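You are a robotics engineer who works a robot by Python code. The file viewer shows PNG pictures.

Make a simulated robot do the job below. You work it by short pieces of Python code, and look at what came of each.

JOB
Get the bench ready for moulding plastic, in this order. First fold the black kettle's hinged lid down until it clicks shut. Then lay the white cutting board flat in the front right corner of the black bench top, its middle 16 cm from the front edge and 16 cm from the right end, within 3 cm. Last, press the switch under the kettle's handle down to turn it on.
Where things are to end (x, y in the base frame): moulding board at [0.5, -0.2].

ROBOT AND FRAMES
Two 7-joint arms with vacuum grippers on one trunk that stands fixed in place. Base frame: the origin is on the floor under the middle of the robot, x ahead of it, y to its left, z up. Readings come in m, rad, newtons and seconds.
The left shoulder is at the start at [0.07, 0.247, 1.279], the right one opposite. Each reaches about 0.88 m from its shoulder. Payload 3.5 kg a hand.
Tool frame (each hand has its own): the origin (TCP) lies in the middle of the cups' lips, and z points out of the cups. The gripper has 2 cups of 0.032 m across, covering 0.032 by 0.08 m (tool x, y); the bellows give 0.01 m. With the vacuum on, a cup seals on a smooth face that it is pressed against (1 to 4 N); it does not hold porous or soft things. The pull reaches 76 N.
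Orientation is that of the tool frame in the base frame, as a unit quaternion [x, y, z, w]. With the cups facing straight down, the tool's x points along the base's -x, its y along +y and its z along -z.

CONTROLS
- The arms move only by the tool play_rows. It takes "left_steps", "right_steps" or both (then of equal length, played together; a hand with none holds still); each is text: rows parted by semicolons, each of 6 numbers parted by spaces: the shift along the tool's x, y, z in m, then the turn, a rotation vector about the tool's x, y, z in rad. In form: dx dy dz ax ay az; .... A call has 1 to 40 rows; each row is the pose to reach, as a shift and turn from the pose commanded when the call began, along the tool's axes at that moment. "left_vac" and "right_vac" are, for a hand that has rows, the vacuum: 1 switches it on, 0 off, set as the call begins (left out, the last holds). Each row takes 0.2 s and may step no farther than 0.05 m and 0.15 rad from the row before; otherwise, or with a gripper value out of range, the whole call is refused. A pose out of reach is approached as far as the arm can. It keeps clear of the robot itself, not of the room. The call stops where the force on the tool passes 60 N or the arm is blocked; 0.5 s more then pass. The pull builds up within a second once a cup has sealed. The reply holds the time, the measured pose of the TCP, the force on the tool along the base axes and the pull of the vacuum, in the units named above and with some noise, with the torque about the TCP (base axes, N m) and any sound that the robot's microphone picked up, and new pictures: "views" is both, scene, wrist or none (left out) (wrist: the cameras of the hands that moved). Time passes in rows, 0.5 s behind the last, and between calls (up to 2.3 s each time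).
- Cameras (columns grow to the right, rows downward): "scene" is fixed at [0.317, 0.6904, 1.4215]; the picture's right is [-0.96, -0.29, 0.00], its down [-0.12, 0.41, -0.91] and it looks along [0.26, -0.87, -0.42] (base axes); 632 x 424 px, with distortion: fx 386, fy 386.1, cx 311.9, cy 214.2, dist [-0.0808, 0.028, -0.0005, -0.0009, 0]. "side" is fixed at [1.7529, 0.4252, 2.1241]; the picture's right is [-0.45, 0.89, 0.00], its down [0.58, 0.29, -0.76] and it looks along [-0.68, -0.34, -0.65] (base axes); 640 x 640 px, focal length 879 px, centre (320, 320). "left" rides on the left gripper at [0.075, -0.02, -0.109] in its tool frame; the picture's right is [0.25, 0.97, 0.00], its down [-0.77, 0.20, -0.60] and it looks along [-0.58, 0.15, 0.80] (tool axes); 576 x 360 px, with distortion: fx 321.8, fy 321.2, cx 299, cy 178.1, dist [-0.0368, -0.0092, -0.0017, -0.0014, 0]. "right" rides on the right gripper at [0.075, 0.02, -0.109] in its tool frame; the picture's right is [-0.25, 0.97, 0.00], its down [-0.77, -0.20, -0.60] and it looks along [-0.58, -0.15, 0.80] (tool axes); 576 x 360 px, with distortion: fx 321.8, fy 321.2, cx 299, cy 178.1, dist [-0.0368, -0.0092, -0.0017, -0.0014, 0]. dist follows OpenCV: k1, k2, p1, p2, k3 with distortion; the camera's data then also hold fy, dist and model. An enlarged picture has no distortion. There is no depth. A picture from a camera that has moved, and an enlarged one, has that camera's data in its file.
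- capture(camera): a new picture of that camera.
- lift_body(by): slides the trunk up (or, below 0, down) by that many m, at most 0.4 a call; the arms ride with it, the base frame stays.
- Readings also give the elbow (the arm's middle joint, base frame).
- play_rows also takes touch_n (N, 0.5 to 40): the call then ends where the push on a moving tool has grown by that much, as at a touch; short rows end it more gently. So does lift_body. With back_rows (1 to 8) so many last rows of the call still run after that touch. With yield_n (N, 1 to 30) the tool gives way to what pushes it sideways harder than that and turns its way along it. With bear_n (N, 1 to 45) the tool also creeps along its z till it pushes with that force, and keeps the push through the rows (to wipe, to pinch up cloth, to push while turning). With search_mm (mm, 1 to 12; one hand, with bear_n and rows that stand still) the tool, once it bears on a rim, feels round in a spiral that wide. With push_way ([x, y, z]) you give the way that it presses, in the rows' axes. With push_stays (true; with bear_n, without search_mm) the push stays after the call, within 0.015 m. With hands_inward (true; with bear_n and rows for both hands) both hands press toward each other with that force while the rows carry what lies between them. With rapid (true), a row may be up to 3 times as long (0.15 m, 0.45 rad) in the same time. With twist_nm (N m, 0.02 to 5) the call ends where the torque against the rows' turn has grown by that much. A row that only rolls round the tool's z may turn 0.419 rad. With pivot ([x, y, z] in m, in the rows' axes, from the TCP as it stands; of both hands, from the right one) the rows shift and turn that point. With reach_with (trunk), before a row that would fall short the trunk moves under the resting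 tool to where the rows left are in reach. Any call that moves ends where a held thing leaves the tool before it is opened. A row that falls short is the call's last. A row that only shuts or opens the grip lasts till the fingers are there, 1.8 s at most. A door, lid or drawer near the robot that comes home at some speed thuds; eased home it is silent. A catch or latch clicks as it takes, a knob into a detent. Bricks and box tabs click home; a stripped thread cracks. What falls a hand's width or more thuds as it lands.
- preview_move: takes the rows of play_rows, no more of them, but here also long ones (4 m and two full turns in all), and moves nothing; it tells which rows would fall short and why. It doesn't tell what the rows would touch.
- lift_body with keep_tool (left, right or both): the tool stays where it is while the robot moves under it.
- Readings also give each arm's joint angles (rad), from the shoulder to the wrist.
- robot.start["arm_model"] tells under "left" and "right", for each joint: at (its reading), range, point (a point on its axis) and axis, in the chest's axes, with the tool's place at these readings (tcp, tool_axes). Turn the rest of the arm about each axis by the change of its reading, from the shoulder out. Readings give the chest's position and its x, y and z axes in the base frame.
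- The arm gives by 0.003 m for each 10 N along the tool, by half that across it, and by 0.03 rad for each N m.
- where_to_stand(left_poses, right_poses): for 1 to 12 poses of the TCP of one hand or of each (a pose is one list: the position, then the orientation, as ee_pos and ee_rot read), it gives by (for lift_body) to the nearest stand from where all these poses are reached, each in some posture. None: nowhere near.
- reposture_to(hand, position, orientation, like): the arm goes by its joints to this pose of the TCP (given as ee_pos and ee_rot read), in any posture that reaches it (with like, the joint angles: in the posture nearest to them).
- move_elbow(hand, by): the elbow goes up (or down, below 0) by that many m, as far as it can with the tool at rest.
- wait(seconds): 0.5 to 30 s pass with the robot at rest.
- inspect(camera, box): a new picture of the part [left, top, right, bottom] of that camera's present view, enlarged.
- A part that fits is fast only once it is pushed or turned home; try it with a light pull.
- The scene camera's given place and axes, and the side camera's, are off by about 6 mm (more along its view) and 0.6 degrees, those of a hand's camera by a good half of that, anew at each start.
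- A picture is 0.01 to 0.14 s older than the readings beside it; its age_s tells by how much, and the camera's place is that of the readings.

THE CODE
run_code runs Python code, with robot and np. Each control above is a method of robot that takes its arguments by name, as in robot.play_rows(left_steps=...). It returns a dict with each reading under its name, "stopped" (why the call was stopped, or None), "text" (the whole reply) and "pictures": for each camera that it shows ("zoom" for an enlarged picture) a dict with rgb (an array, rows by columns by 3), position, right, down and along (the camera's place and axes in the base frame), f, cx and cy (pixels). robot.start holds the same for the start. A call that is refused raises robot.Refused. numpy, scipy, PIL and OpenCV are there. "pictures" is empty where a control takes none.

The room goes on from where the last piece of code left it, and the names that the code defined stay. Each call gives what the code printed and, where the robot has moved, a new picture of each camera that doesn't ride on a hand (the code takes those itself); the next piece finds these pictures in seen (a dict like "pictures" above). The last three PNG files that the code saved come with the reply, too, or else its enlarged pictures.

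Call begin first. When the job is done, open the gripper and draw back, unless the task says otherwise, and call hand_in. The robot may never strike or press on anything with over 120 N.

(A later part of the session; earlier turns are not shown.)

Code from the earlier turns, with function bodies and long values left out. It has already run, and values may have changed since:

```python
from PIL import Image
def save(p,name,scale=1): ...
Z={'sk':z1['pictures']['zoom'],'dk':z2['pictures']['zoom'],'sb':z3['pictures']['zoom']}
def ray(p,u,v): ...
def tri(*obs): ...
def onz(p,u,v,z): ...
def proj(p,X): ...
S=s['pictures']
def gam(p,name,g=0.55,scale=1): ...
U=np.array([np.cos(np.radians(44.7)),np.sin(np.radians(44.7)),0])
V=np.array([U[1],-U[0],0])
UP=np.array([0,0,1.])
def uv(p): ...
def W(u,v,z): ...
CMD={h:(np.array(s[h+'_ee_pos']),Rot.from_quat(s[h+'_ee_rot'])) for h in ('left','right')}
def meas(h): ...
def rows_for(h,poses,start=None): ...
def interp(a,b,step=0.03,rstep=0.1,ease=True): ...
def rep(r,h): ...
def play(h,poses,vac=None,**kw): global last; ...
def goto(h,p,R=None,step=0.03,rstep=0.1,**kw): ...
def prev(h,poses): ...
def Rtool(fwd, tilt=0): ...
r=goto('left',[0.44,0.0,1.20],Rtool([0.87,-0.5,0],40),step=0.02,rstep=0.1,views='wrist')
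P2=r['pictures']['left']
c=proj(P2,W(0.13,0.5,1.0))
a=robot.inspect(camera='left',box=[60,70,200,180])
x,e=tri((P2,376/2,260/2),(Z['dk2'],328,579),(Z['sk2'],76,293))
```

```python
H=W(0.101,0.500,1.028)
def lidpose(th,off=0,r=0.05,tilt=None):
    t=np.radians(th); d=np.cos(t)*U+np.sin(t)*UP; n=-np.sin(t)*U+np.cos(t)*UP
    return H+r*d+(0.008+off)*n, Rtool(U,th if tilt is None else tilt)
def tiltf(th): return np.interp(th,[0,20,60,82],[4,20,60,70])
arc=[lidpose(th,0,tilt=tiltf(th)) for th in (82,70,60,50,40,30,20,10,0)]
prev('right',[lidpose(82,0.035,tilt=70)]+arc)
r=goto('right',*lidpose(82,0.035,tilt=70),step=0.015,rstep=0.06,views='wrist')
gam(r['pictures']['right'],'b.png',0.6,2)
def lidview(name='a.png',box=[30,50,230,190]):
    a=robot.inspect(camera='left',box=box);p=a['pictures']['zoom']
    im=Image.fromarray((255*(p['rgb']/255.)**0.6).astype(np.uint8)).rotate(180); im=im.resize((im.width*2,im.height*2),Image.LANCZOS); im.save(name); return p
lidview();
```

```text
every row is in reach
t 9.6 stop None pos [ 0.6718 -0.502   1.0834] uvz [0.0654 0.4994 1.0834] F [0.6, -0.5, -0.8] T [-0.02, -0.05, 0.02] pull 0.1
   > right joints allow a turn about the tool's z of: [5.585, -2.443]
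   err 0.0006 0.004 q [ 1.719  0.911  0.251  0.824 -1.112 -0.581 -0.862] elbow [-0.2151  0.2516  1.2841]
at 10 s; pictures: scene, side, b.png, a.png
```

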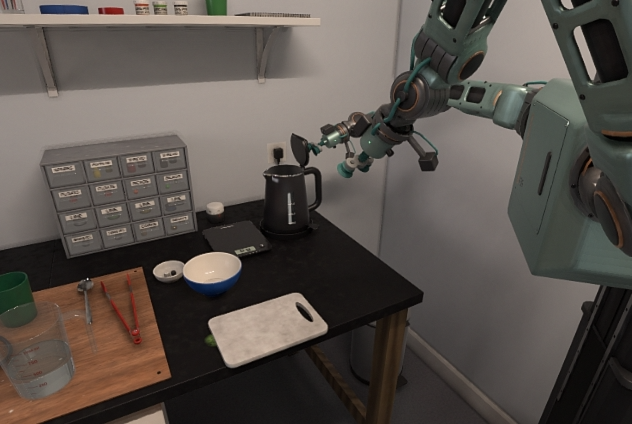

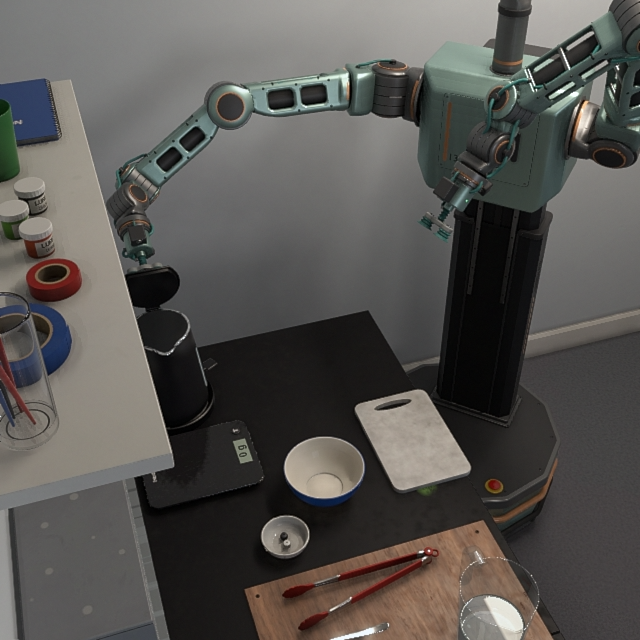

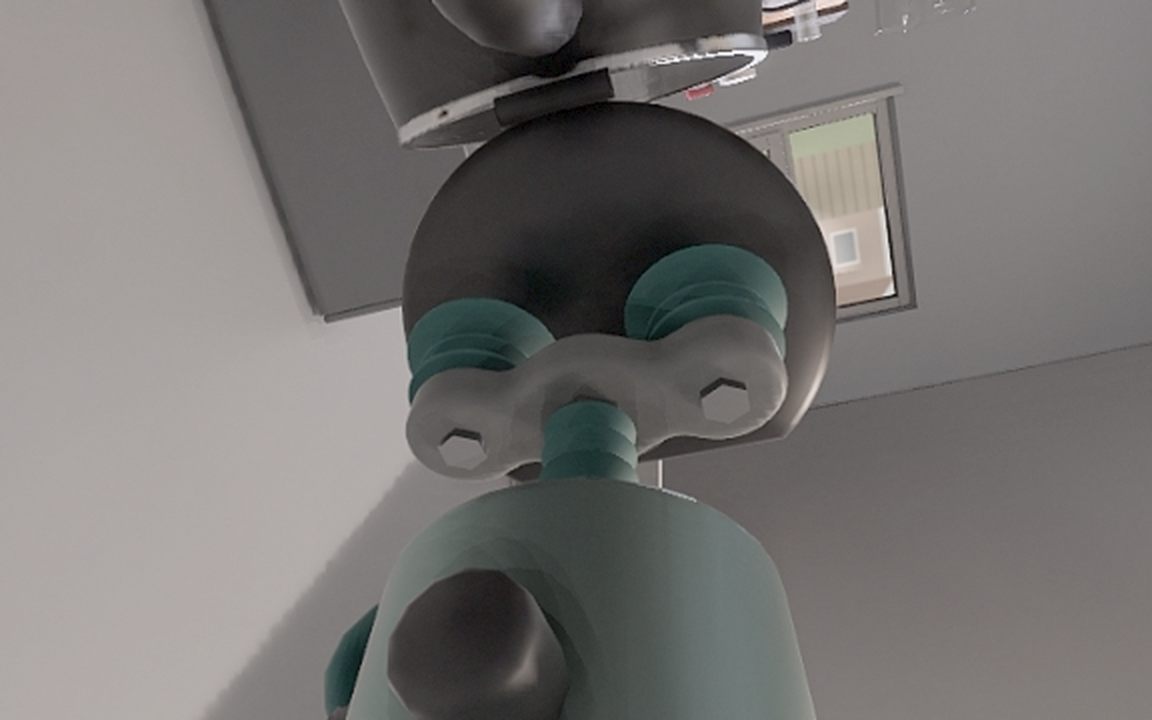

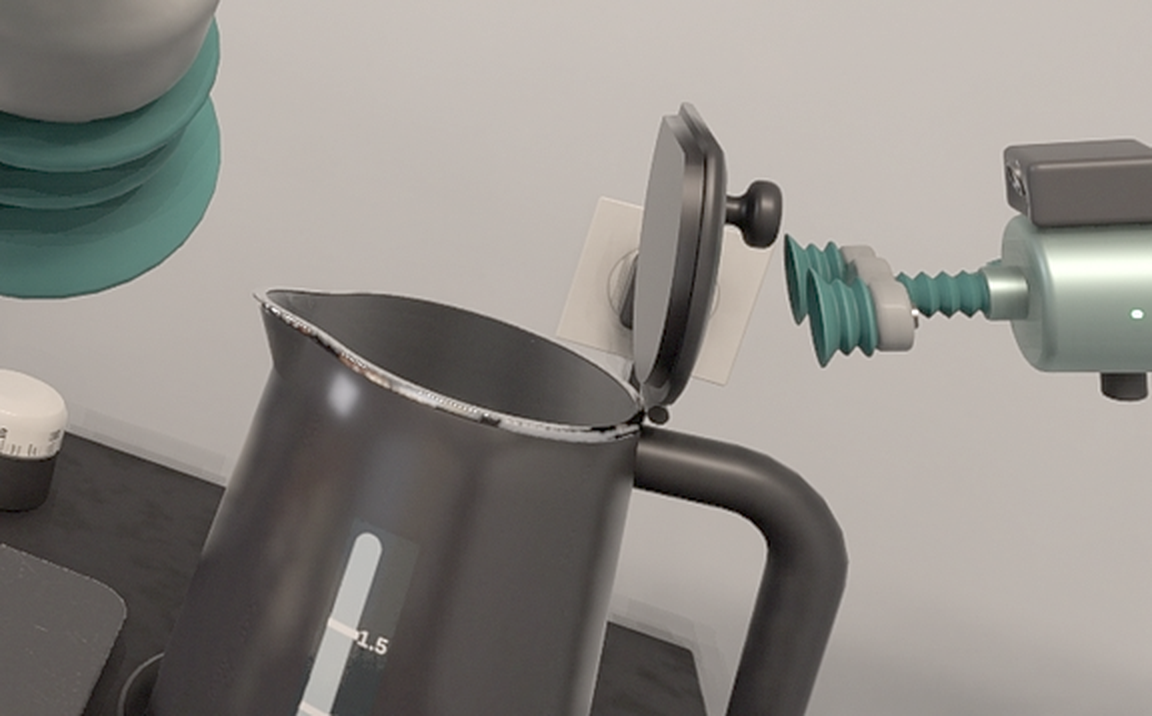

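```python
P3=r['pictures']['right']
x,e=tri((Z['rk'],255,61),(P3,554/2,97/2));print('hinge',uv(x),e)
xa,e=tri((Z['rk'],220,70),(P3,497/2,112/2));print('hinge a',uv(xa),e)
xb,e=tri((Z['rk'],289,54),(P3,611/2,83/2));print('hinge b',uv(xb),e)
poses=[lidpose(82,o,r=0.048,tilt=70) for o in (0.028,0.02,0.012,0.006,0.0)]+[lidpose(th,0,r=0.048,tilt=tiltf(th)) for th in (78,74,70,66,62,58)]
r=play('right',poses,vac=0,touch_n=5,views='wrist')
gam(r['pictures']['right'],'b.png',0.6,2);lidview();
```

```text
hinge [0.1012 0.5007 1.0312] [0.0007, 0.0007]
hinge a [0.1008 0.5152 1.0311] [0.0007, 0.0007]
hinge b [0.1025 0.4869 1.0314] [0.0005, 0.0005]
t 12.7 stop None pos [ 0.7101 -0.4627  1.0737] uvz [0.1203 0.4985 1.0737] F [-1.7, 0.0, -1.0] T [0.03, 0.02, -0.03] pull 0.0
   > right joints allow a turn about the tool's z of: [5.76, -2.793]
   > heard: click
   err 0.0018 0.004 q [ 1.819  0.745  0.099  0.853 -0.93  -0.564 -0.848] elbow [-0.1639  0.2508  1.3143]
at 13 s; pictures: scene, side, b.png, a.png
```

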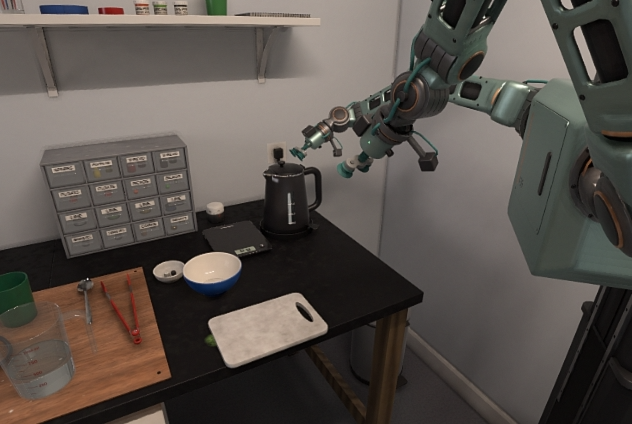

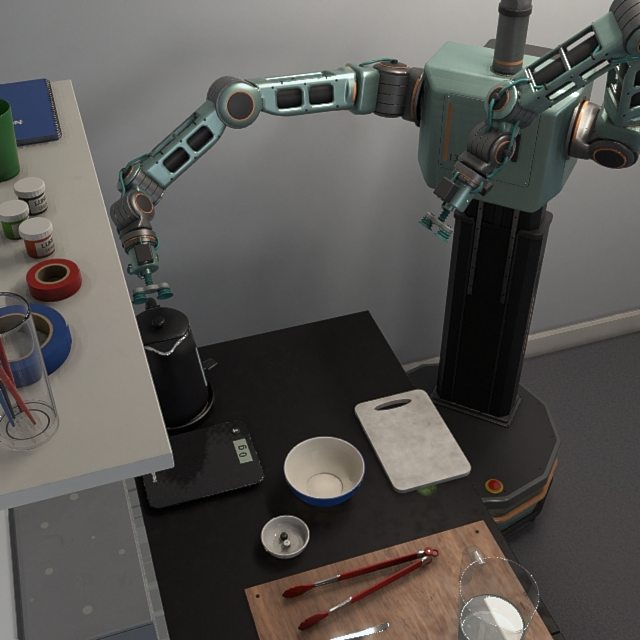

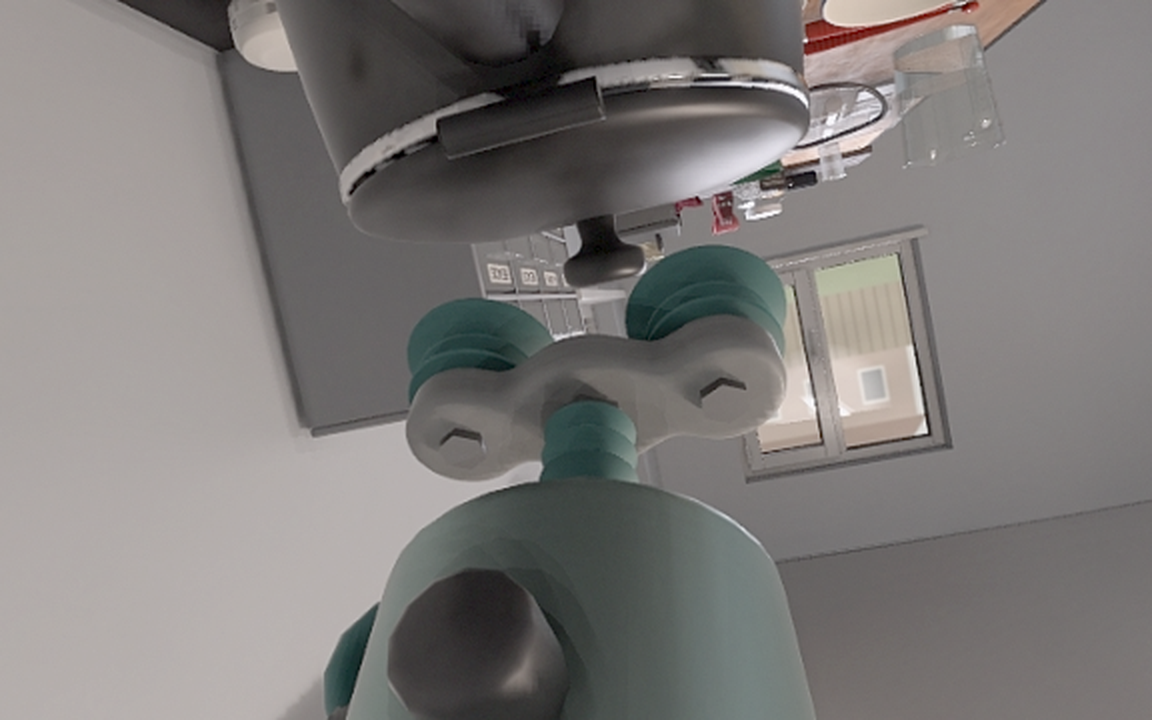

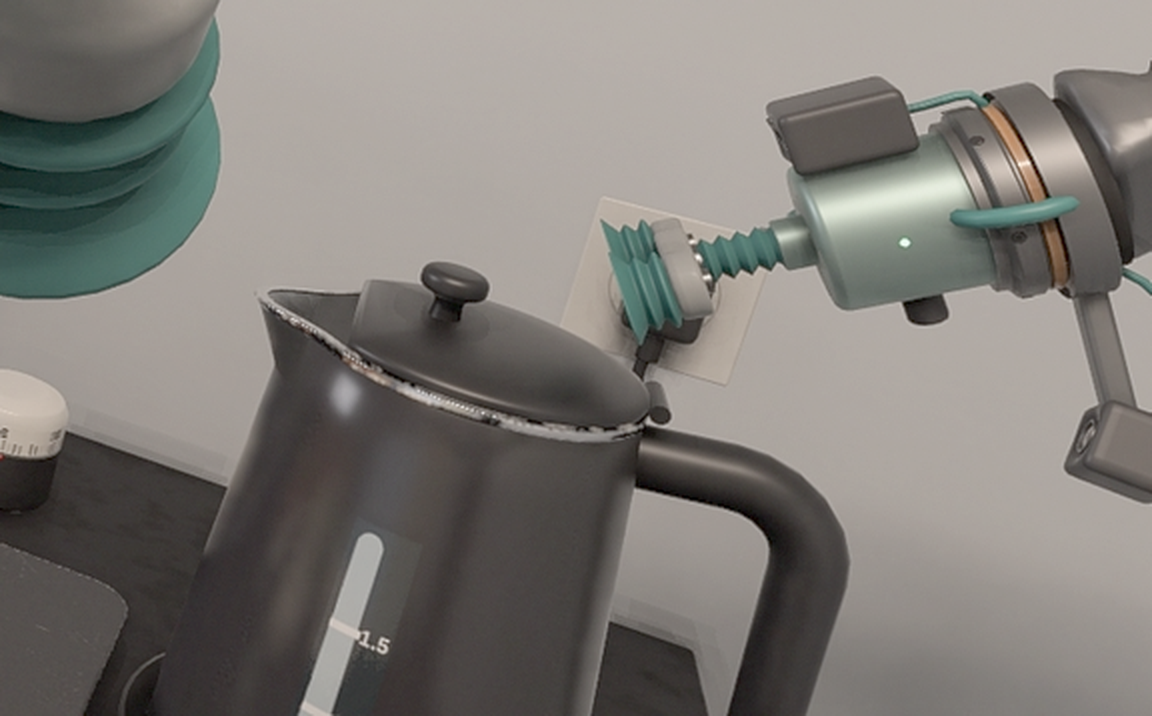

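```python
lidview('a.png',[105,85,200,145])
a=robot.inspect(camera='scene',box=[255,148,325,195]);gam(a['pictures']['zoom'],'b.png',0.6,1.7)
a=robot.inspect(camera='side',box=[120,285,210,375]);gam(a['pictures']['zoom'],'c.png',0.6,1.3)
```

```text
at 13 s; pictures: a.png, b.png, c.png
```

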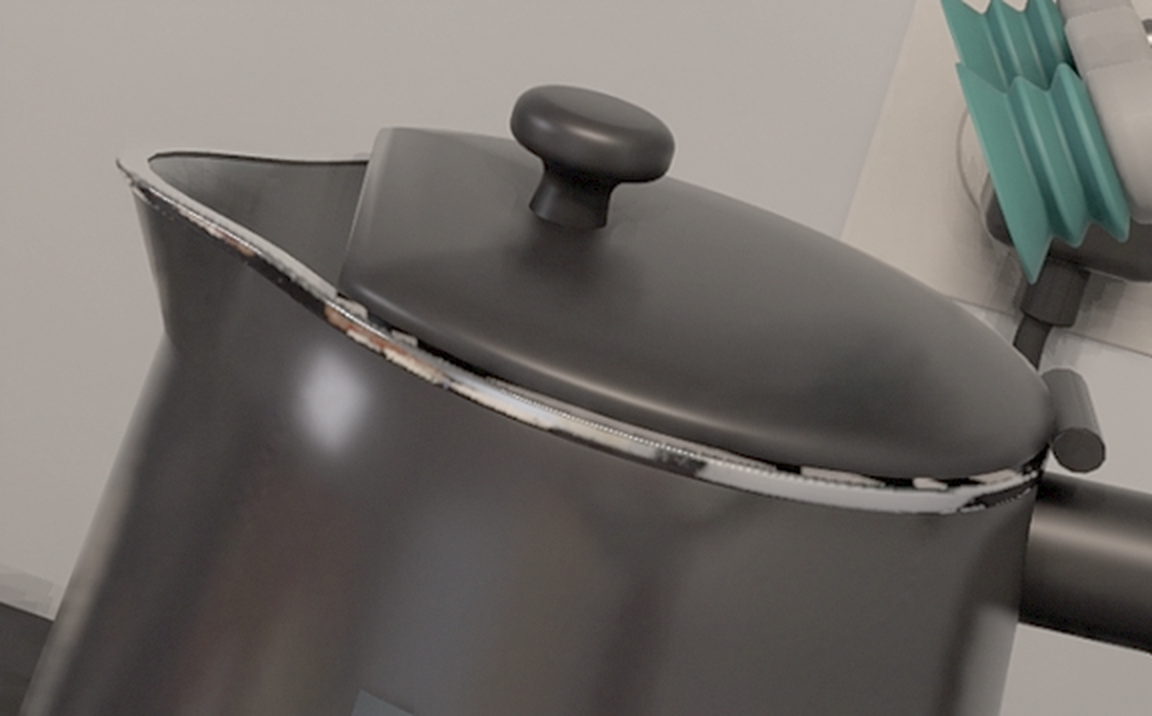

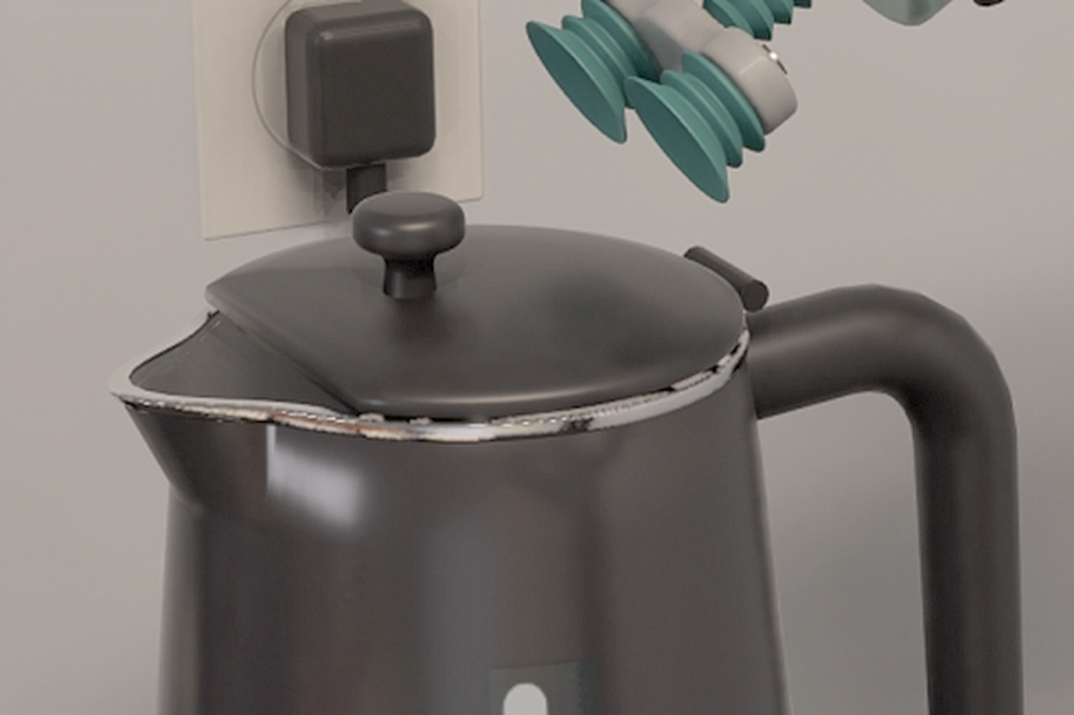

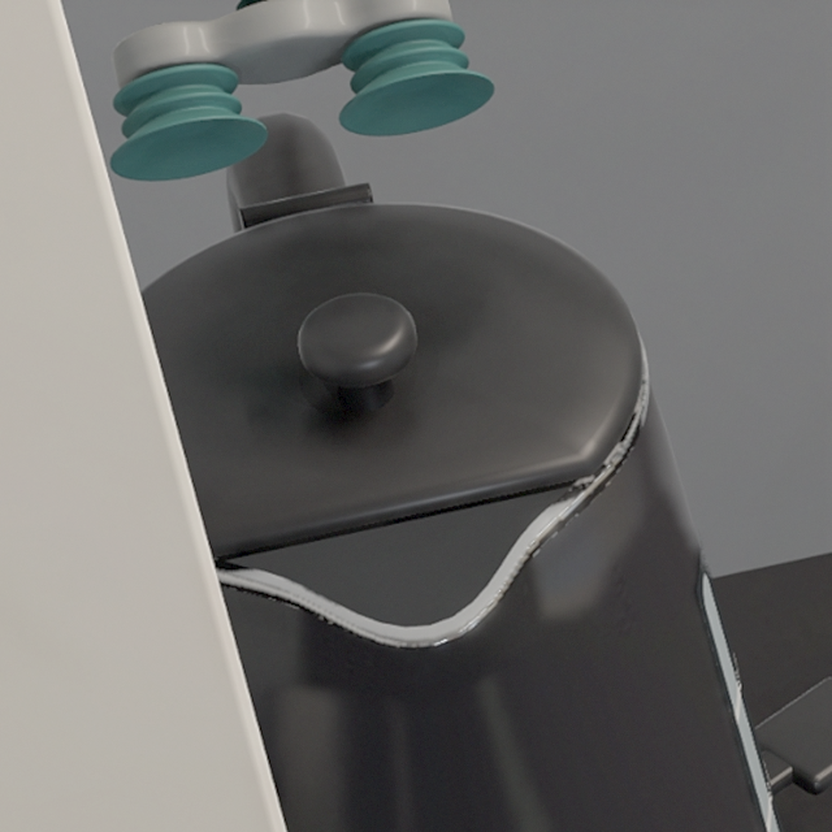

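```python
before=lidview('c.png',[105,85,200,145])
H=W(0.1015,0.5005,1.031)
r=goto('right',W(0.146,0.5,1.075),Rtool(U,6),step=0.01,rstep=0.08)
lidview('b.png');
r=goto('right',W(0.146,0.5,1.022),step=0.002,touch_n=8)
lidview('a.png');
```

```text
t 15.8 stop None pos [ 0.7283 -0.4452  1.0744] uvz [0.1455 0.4988 1.0744] F [-0.3, 0.2, 0.0] T [-0.04, 0.0, -0.01] pull 0.1
   > right joints allow a turn about the tool's z of: [4.712, -2.443]
   err 0.0014 0.004 q [ 1.796  0.347 -0.138  0.487 -0.469 -1.215 -0.703] elbow [-0.0345  0.2212  1.323 ]
t 21.7 stop stopped in row 27 (right hand): the force on the tool changed by as much as was asked; the commanded pose now lies on the row's line, as far along as the tool got pos [ 0.7301 -0.444   1.0331] uvz [0.1476 0.4992 1.0331] F [0.0, -0.4, 4.3] T [0.0, 0.01, 0.0] pull 0.0
   > right joints allow a turn about the tool's z of: [4.538, -2.443]
   > stopped in row 27 (right hand): the force on the tool changed by as much as was asked; the commanded pose now lies on the row's line, as far along as the tool got
   err 0.0112 0.008 q [ 1.705  0.349 -0.113  0.442 -0.438 -1.175 -0.731] elbow [-0.0325  0.2206  1.2947]
at 22 s; pictures: scene, side, c.png, b.png, a.png
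```

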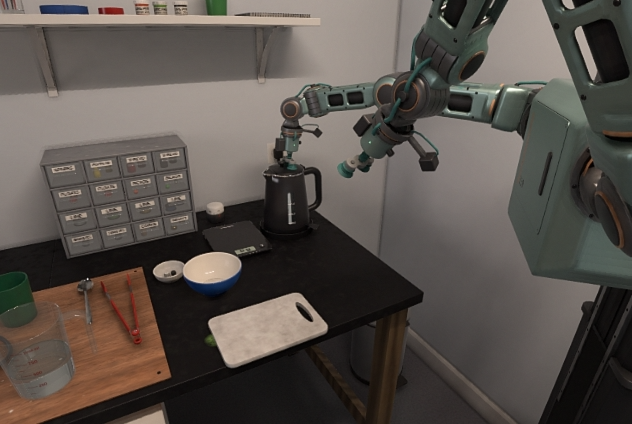

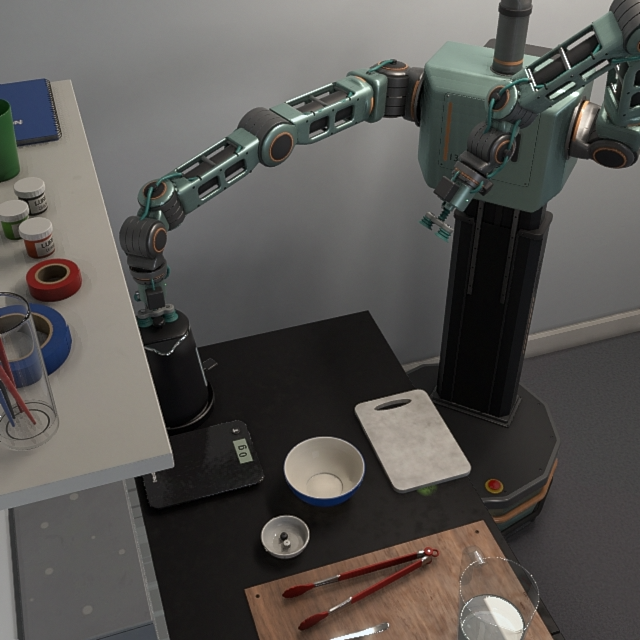

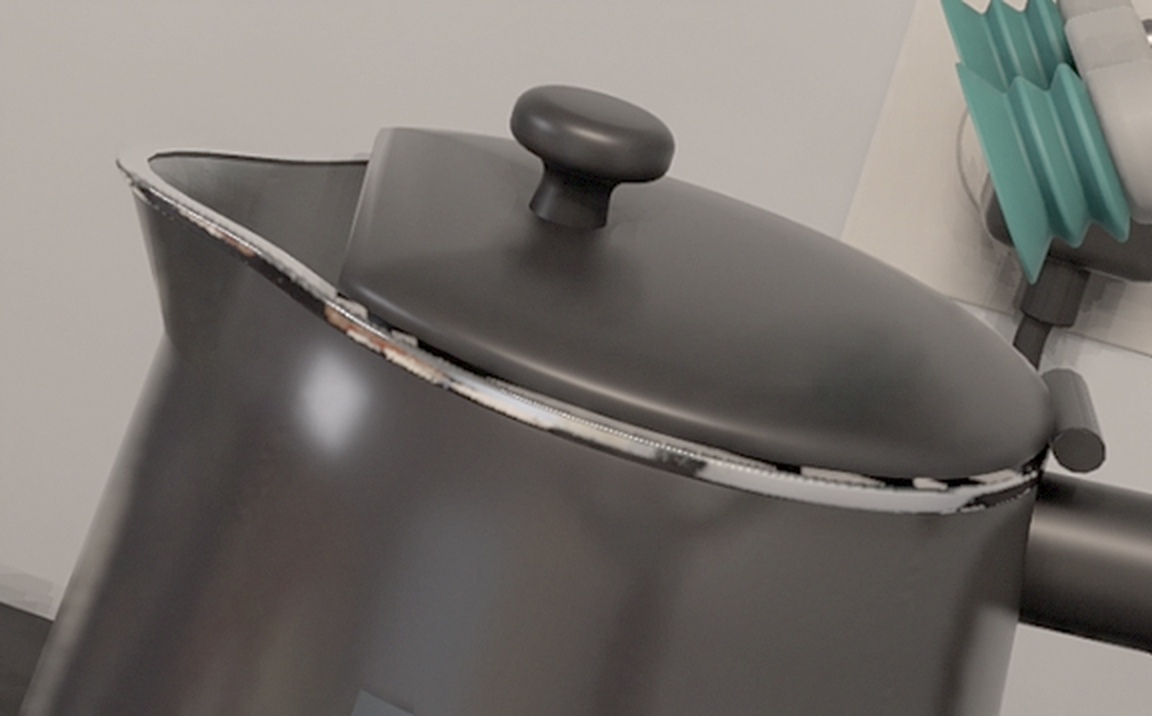

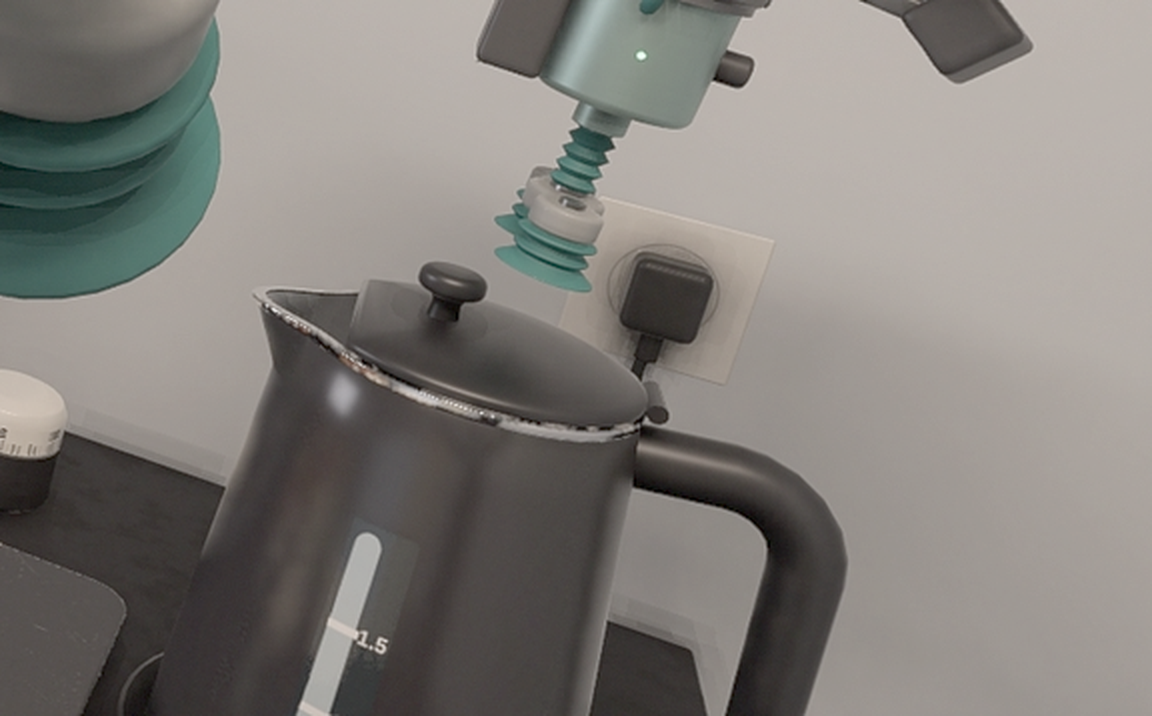

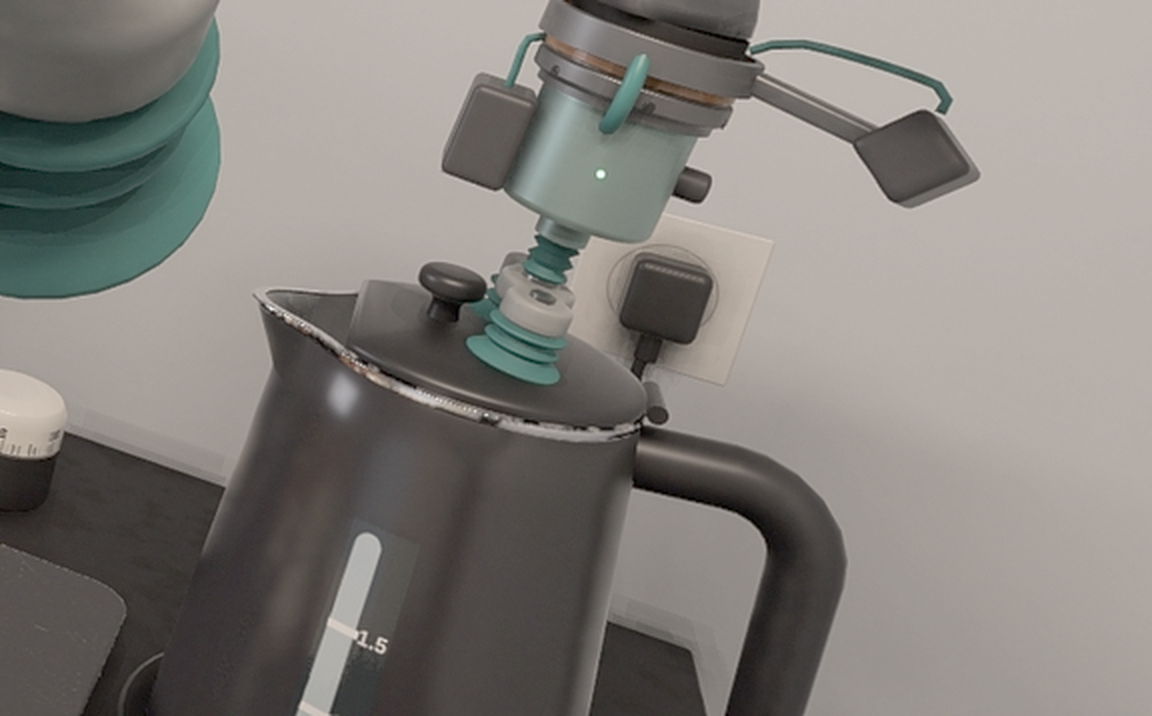

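```python
r=goto('right',W(0.14,0.495,1.10),step=0.01)
lidview('c.png',[105,85,200,145])
r=goto('right',W(-0.05,0.33,1.20),Rtool(U,10),step=0.025)
Rb=Rtool(V,0)
print(where:=robot.where_to_stand(left_poses=[list(np.r_[[0.618,0.05,0.80],Rb.as_quat()]),list(np.r_[[0.5,-0.2,0.80],Rb.as_quat()])])['text'])
prev('left',[(np.array([0.55,0.1,1.05]),Rb),(np.array([0.618,0.05,0.80]),Rb),(np.array([0.5,-0.2,0.80]),Rb)])
```

```text
t 23.5 stop None pos [ 0.7212 -0.4466  1.0941] uvz [0.1395 0.4948 1.0941] F [0.6, 0.2, 0.0] T [0.0, -0.02, -0.07] pull 0.1
   > right joints allow a turn about the tool's z of: [4.712, -2.618]
   err 0.0059 0.003 q [ 1.881  0.342 -0.194  0.592 -0.501 -1.185 -0.689] elbow [-0.037   0.2123  1.3537]
t 26.2 stop None pos [ 0.4698 -0.4614  1.196 ] uvz [-0.0496  0.3285  1.196 ] F [0.1, -0.5, 0.1] T [0.01, 0.01, -0.01] pull 0.0
   > right joints allow a turn about the tool's z of: [4.538, -2.094]
   err 0.0043 0.010 q [ 2.597  0.065 -0.831  1.855 -0.717 -0.716 -1.023] elbow [-0.0723  0.0682  1.5702]
by: None
left hand would fall short: row 3 (row 3: joint 2 at its end (1 is at the shoulder); short by 0.139 m and 0.0 rad; no clear posture reaches the last pose from here; it does with the tool turned by [-0.367, -0.367, 0.0] rad about the base axes; with reach_with the robot looks for a place from which the rows are in reach)
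at 26 s; pictures: scene, side, c.png
```

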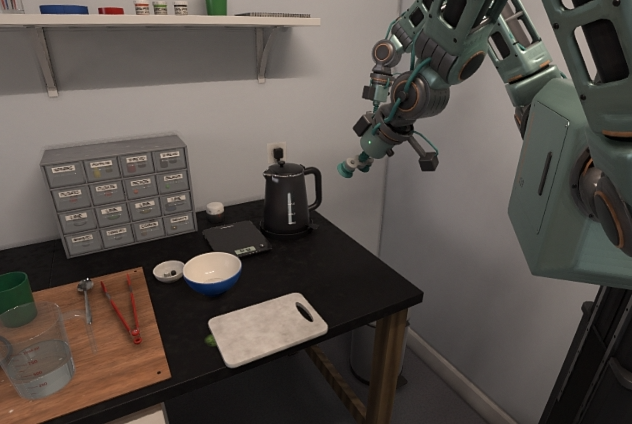

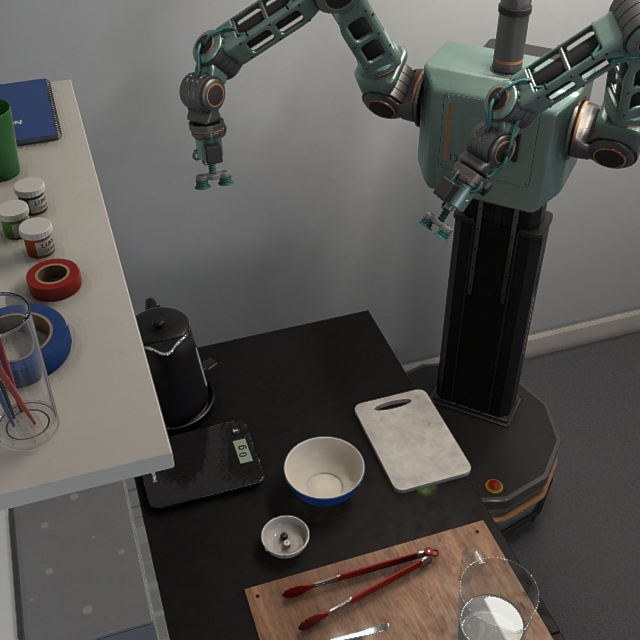

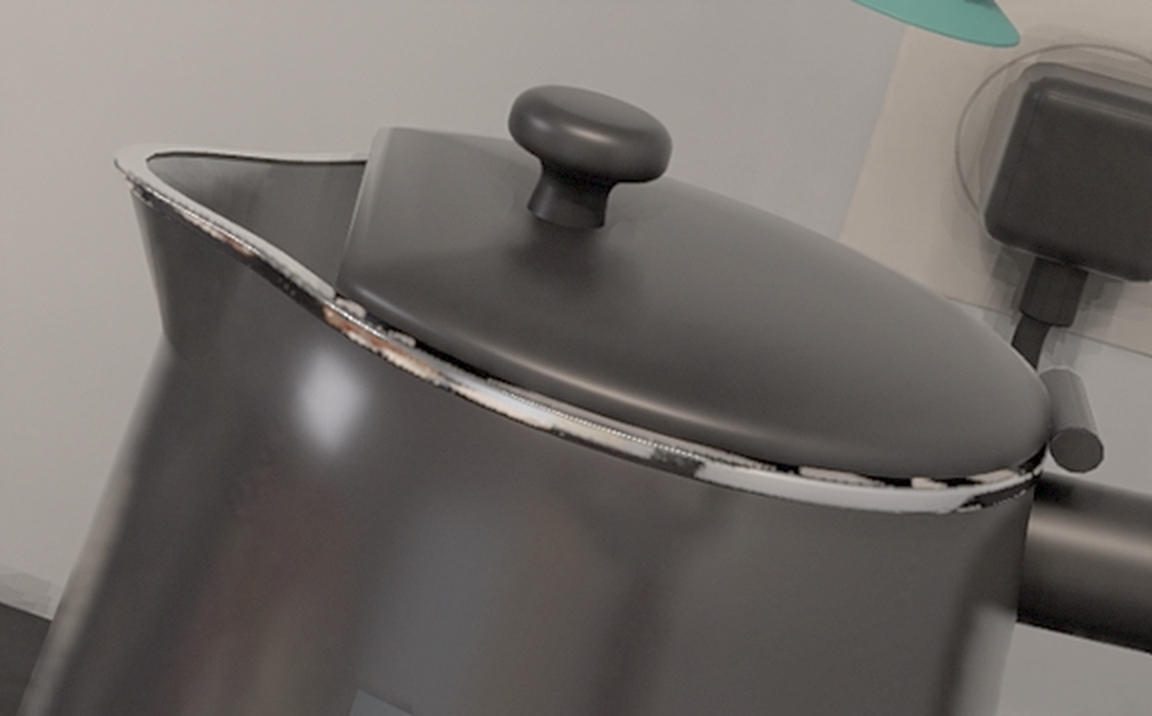

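```python
for nm,Rb in (('V',Rtool(V,0)),('-V',Rtool(-V,0)),('U',Rtool(U,0))):
  for pk in ([0.618,0.05],[0.60,0.03],[0.585,0.015]):
    ps=[list(np.r_[[pk[0],pk[1],z],Rb.as_quat()]) for z in (0.80,0.87)]+[list(np.r_[[0.5,-0.2,0.80],Rb.as_quat()])]
    print(nm,pk,robot.where_to_stand(right_poses=ps)['text'])
```

```text
V [0.618, 0.05] by: -0.2
V [0.6, 0.03] by: -0.2
V [0.585, 0.015] by: -0.2
-V [0.618, 0.05] by: -0.1
-V [0.6, 0.03] by: -0.2
-V [0.585, 0.015] by: -0.2
U [0.618, 0.05] by: None
U [0.6, 0.03] by: -0.2
U [0.585, 0.015] by: -0.2
at 26 s; pictures: scene, side
```

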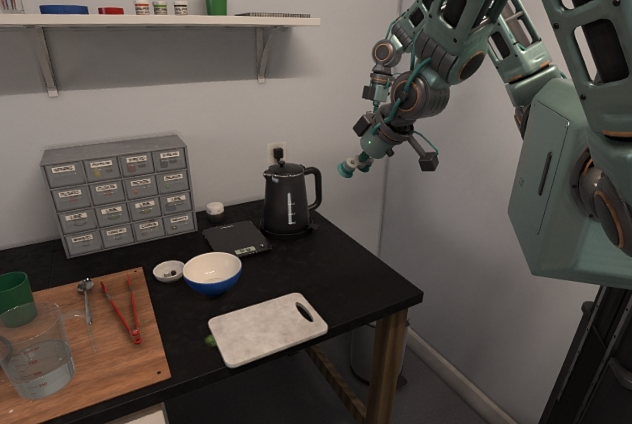

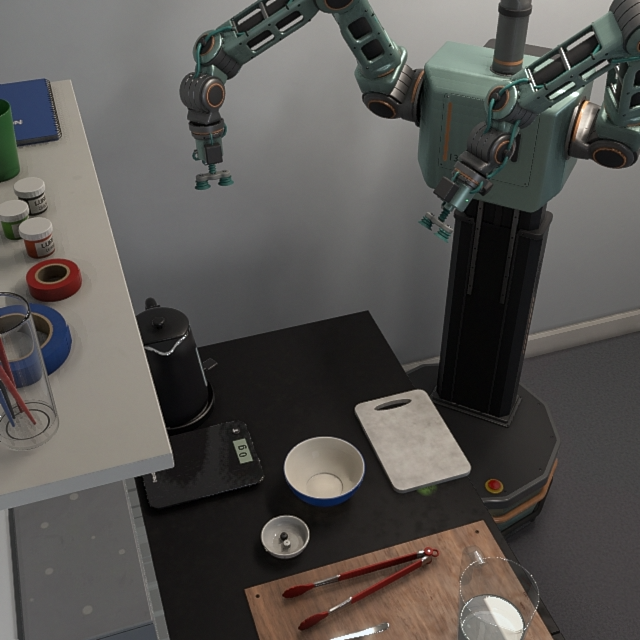

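```python
tgt=(W(0.41,0.20,1.16),Rtool(V,0))
prev('left',[tgt])
r=goto('left',*tgt,step=0.025,views='wrist')
P4=r['pictures']['left'];gam(P4,'a.png',0.8,2)
```

```text
left hand would fall short: row 1 (row 1: the arm would meet the robot's body; short by 0.035 m and 0.105 rad; no clear posture reaches the last pose from here; it does with the tool turned by [0.0, -0.524, 0.0] rad about the base axes; with reach_with the robot looks for a place from which the rows are in reach)
t 28.7 stop None pos [ 0.6706 -0.0434  1.1649] uvz [0.3871 0.1726 1.1649] F [-0.2, 0.0, 0.1] T [-0.01, 0.01, 0.02] pull 0.0
   > left hand out of reach, approached as far as the arm can: row 10 (row 10: the arm would meet the robot's body; short by 0.011 m and 0.035 rad)
   > left joints allow a turn about the tool's z of: [0.349, -0.524]
   err 0.0360 0.092 q [ 2.11  -0.356  0.442  0.805  0.485 -1.141 -0.707] elbow [ 0.2782 -0.1502  1.4233]
at 29 s; pictures: scene, side, a.png
```

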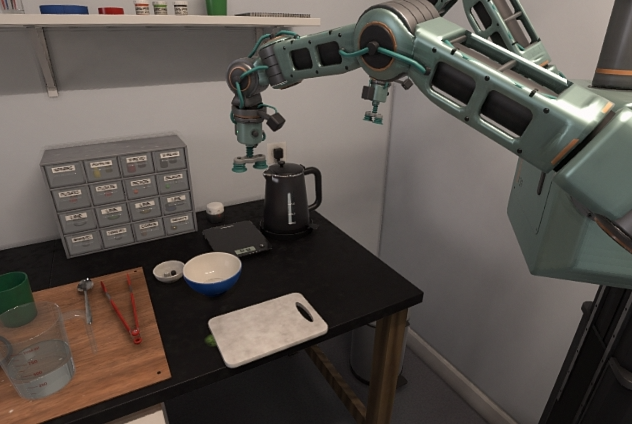

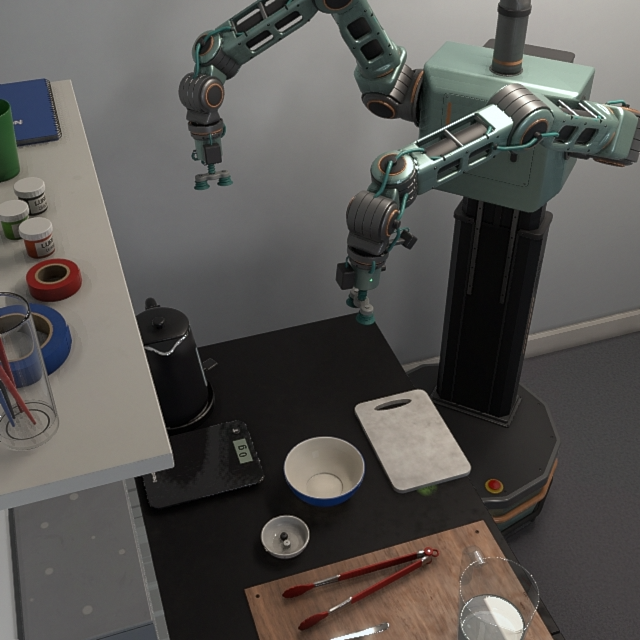

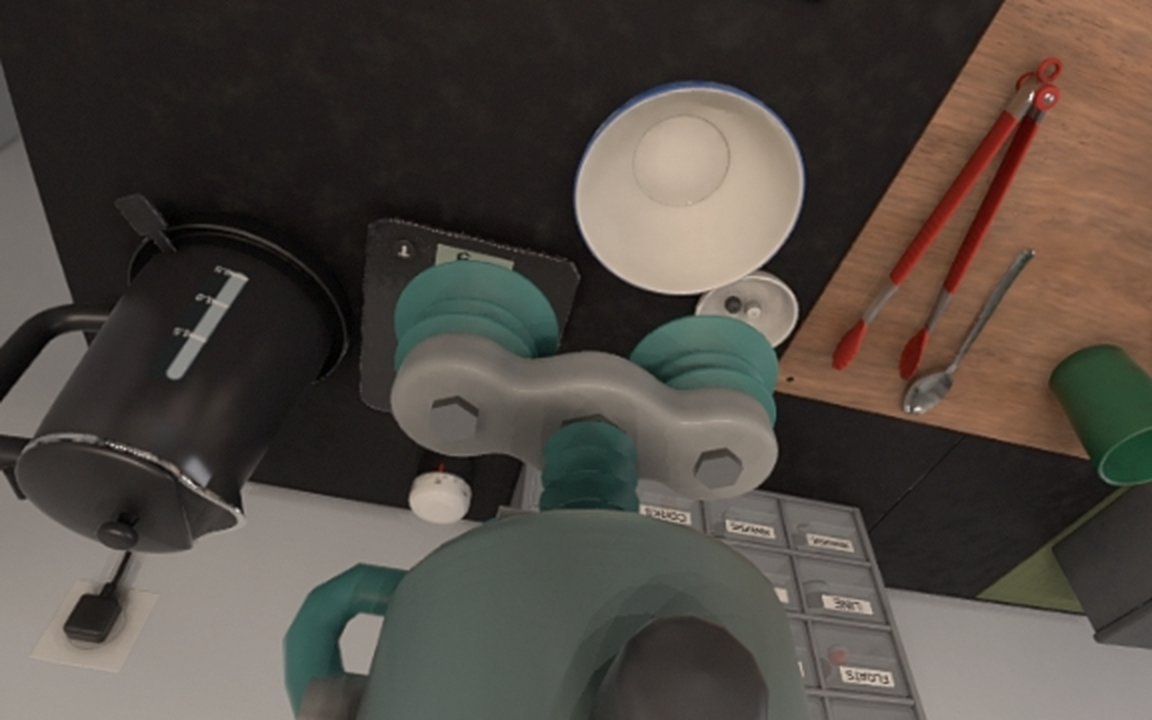

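```python
def safe(h,p,R=None,step=0.025,rstep=0.1,**kw):
    R=R if R is not None else CMD[h][1]
    poses=interp(CMD[h],(np.array(p,float),R),step,rstep)
    t=robot.preview_move(**{h+'_steps':rows_for(h,poses)})['text']
    if 'every row is in reach' not in t: raise RuntimeError(t)
    return play(h,poses,**kw)
r=safe('left',W(0.42,-0.02,1.16),Rtool(V,0),views='wrist')
P5=r['pictures']['left'];gam(P5,'a.png',0.8,2)
```

```text
t 30.8 stop None pos [0.5582 0.1168 1.1597] uvz [ 0.4199 -0.0203  1.1597] F [-0.1, 0.4, 0.3] T [0.0, 0.04, -0.03] pull 0.0
   > left joints allow a turn about the tool's z of: [2.618, -4.189]
   err 0.0004 0.008 q [ 2.438  0.054  0.543  1.653  0.553 -0.791 -0.801] elbow [ 0.3455 -0.2803  1.5336]
at 31 s; pictures: scene, side, a.png
```

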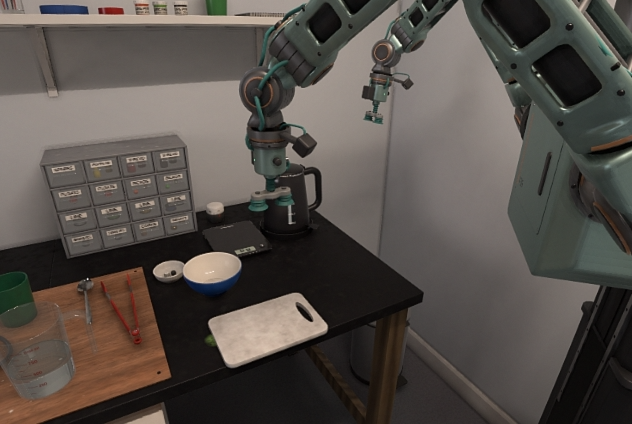

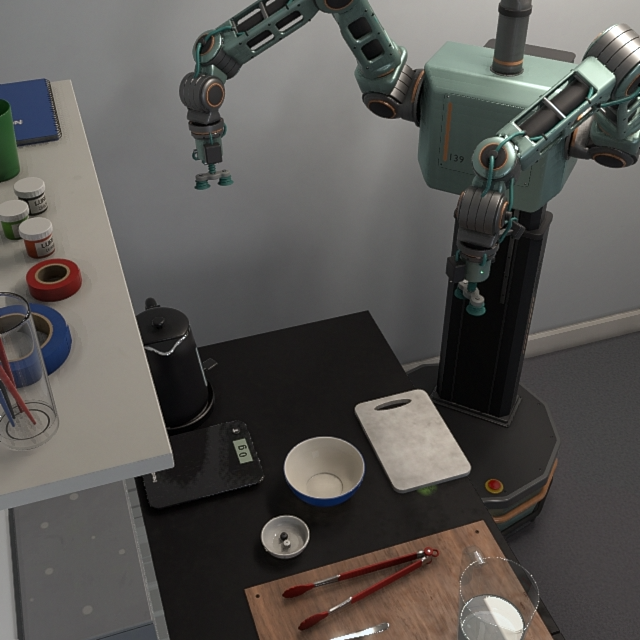

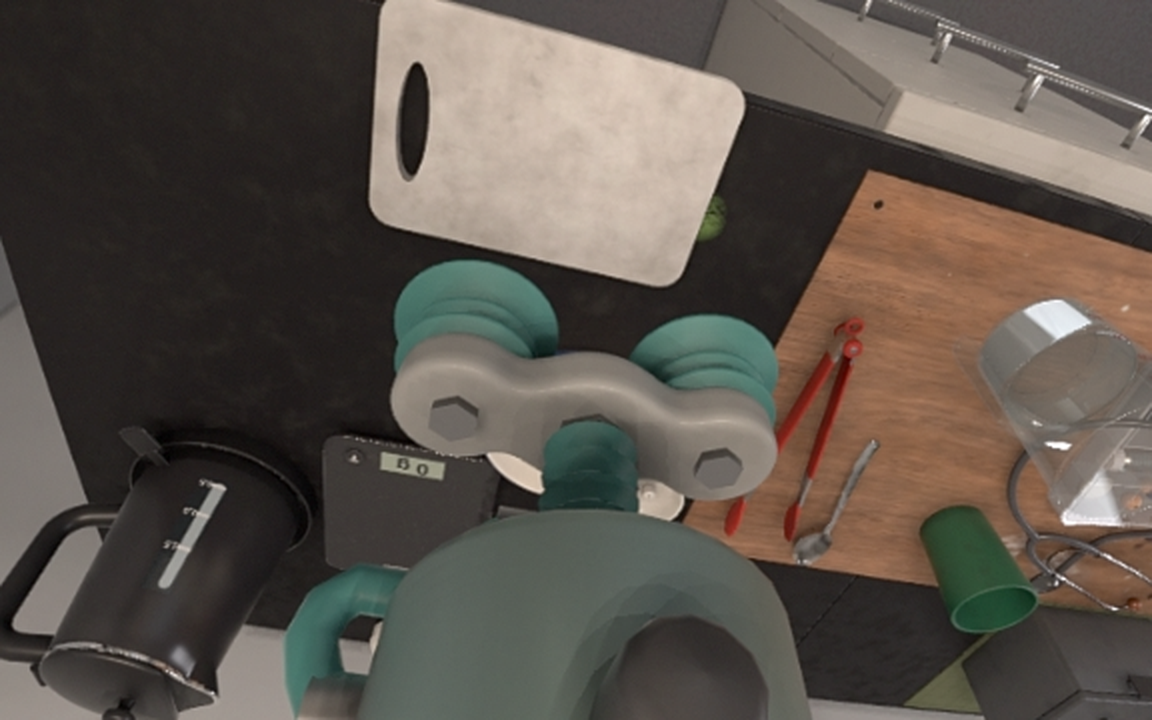

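```python
print(uv(tri((P5,414/2,121/2),(S['left'],573/2,124/2))[0]), uv(tri((P5,414/2,121/2),(S['scene'],304,311),(S['side'],393,404))[0]))
for z in (0.81,0.82):
    print(z,[uv(onz(P5,u/2,v/2,z)) for u,v in [(375,100),(718,180),(600,36),(530,258),(414,121),(429,121)]])
z=robot.inspect(camera='left',box=[320,70,400,140]);gam(z['pictures']['zoom'],'a.png',0.7)
r=safe('left',[0.36,0.27,1.25],Rtool([0.8,-0.6,0],5))
r=robot.lift_body(by=-0.2);last=r
for h in CMD: CMD[h]=meas(h); rep(r,h)
print(r['chest position'])
```

```text
[0.317  0.0666 0.8304] [0.3185 0.067  0.8184]
0.81 [array([0.2857, 0.067 , 0.81  ]), array([0.5358, 0.0609, 0.81  ]), array([ 0.4256, -0.0117,  0.81  ]), array([0.4136, 0.1612, 0.81  ]), array([0.3133, 0.0748, 0.81  ]), array([0.3235, 0.0722, 0.81  ])]
0.82 [array([0.2882, 0.0635, 0.82  ]), array([0.5329, 0.0574, 0.82  ]), array([ 0.425 , -0.0136,  0.82  ]), array([0.4134, 0.1556, 0.82  ]), array([0.3152, 0.0711, 0.82  ]), array([0.3252, 0.0685, 0.82  ])]
t 34.2 stop None pos [0.3606 0.2726 1.2488] uvz [ 0.3891 -0.27    1.2488] F [-0.5, -0.3, -0.2] T [0.02, 0.02, 0.02] pull 0.0
   > left joints allow a turn about the tool's z of: [2.094, -3.84]
   err 0.0029 0.006 q [ 2.969  0.764  0.7    2.349  1.061 -0.745 -0.82 ] elbow [ 0.3764 -0.5736  1.5434]
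t 37.2 stop None pos [0.3595 0.2724 1.0514] uvz [ 0.3881 -0.2707  1.0514] F [-0.3, 0.2, 0.6] T [-0.02, 0.0, -0.01] pull 0.0
t 37.2 stop None pos [ 0.4711 -0.4602  0.9961] uvz [-0.0478  0.3286  0.9961] F [-0.6, -1.0, 0.1] T [0.03, 0.0, 0.03] pull 0.0
[0.0002, -0.0001, 1.0797]
at 37 s; pictures: scene, side, a.png
```

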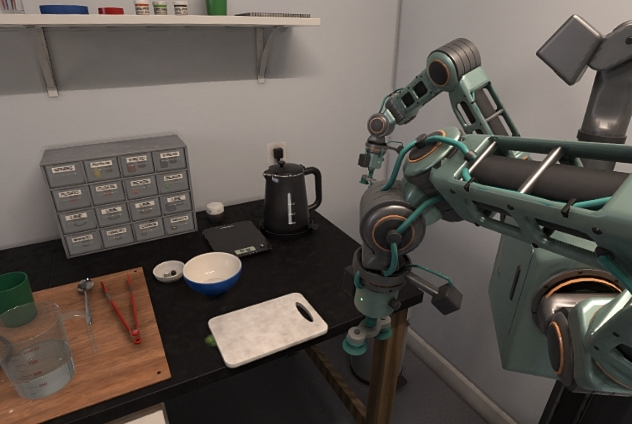

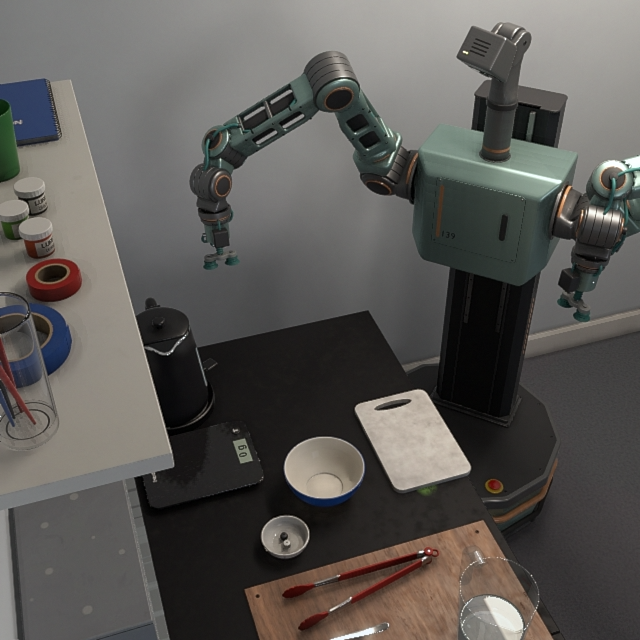

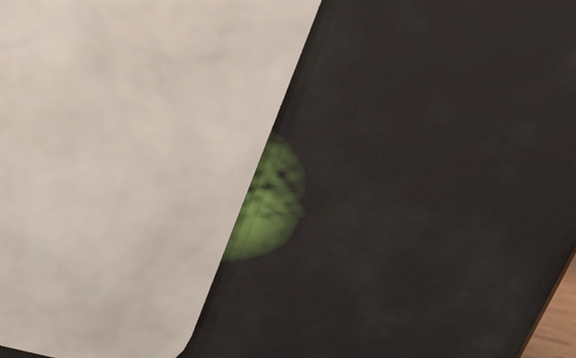

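```python
for nm,Rb in (('V',Rtool(V,0)),('-V',Rtool(-V,0)),('x',Rtool([1,0,0],0))):
  for u in (0.41,0.395,0.38):
    print(nm,u,end=': ')
    prev('right',[(W(0.12,0.2,0.98),Rb),(W(u,0.071,0.90),Rb),(W(u,0.071,0.805),Rb),(W(u,0.071,0.87),Rb),(W(u-0.25,0.16,0.87),Rb),(W(u-0.25,0.16,0.805),Rb)])
```

```text
V 0.41: every row is in reach
V 0.395: every row is in reach
V 0.38: every row is in reach
-V 0.41: every row is in reach
-V 0.395: every row is in reach
-V 0.38: every row is in reach
x 0.41: every row is in reach
x 0.395: every row is in reach
x 0.38: every row is in reach
at 37 s; pictures: scene, side
```

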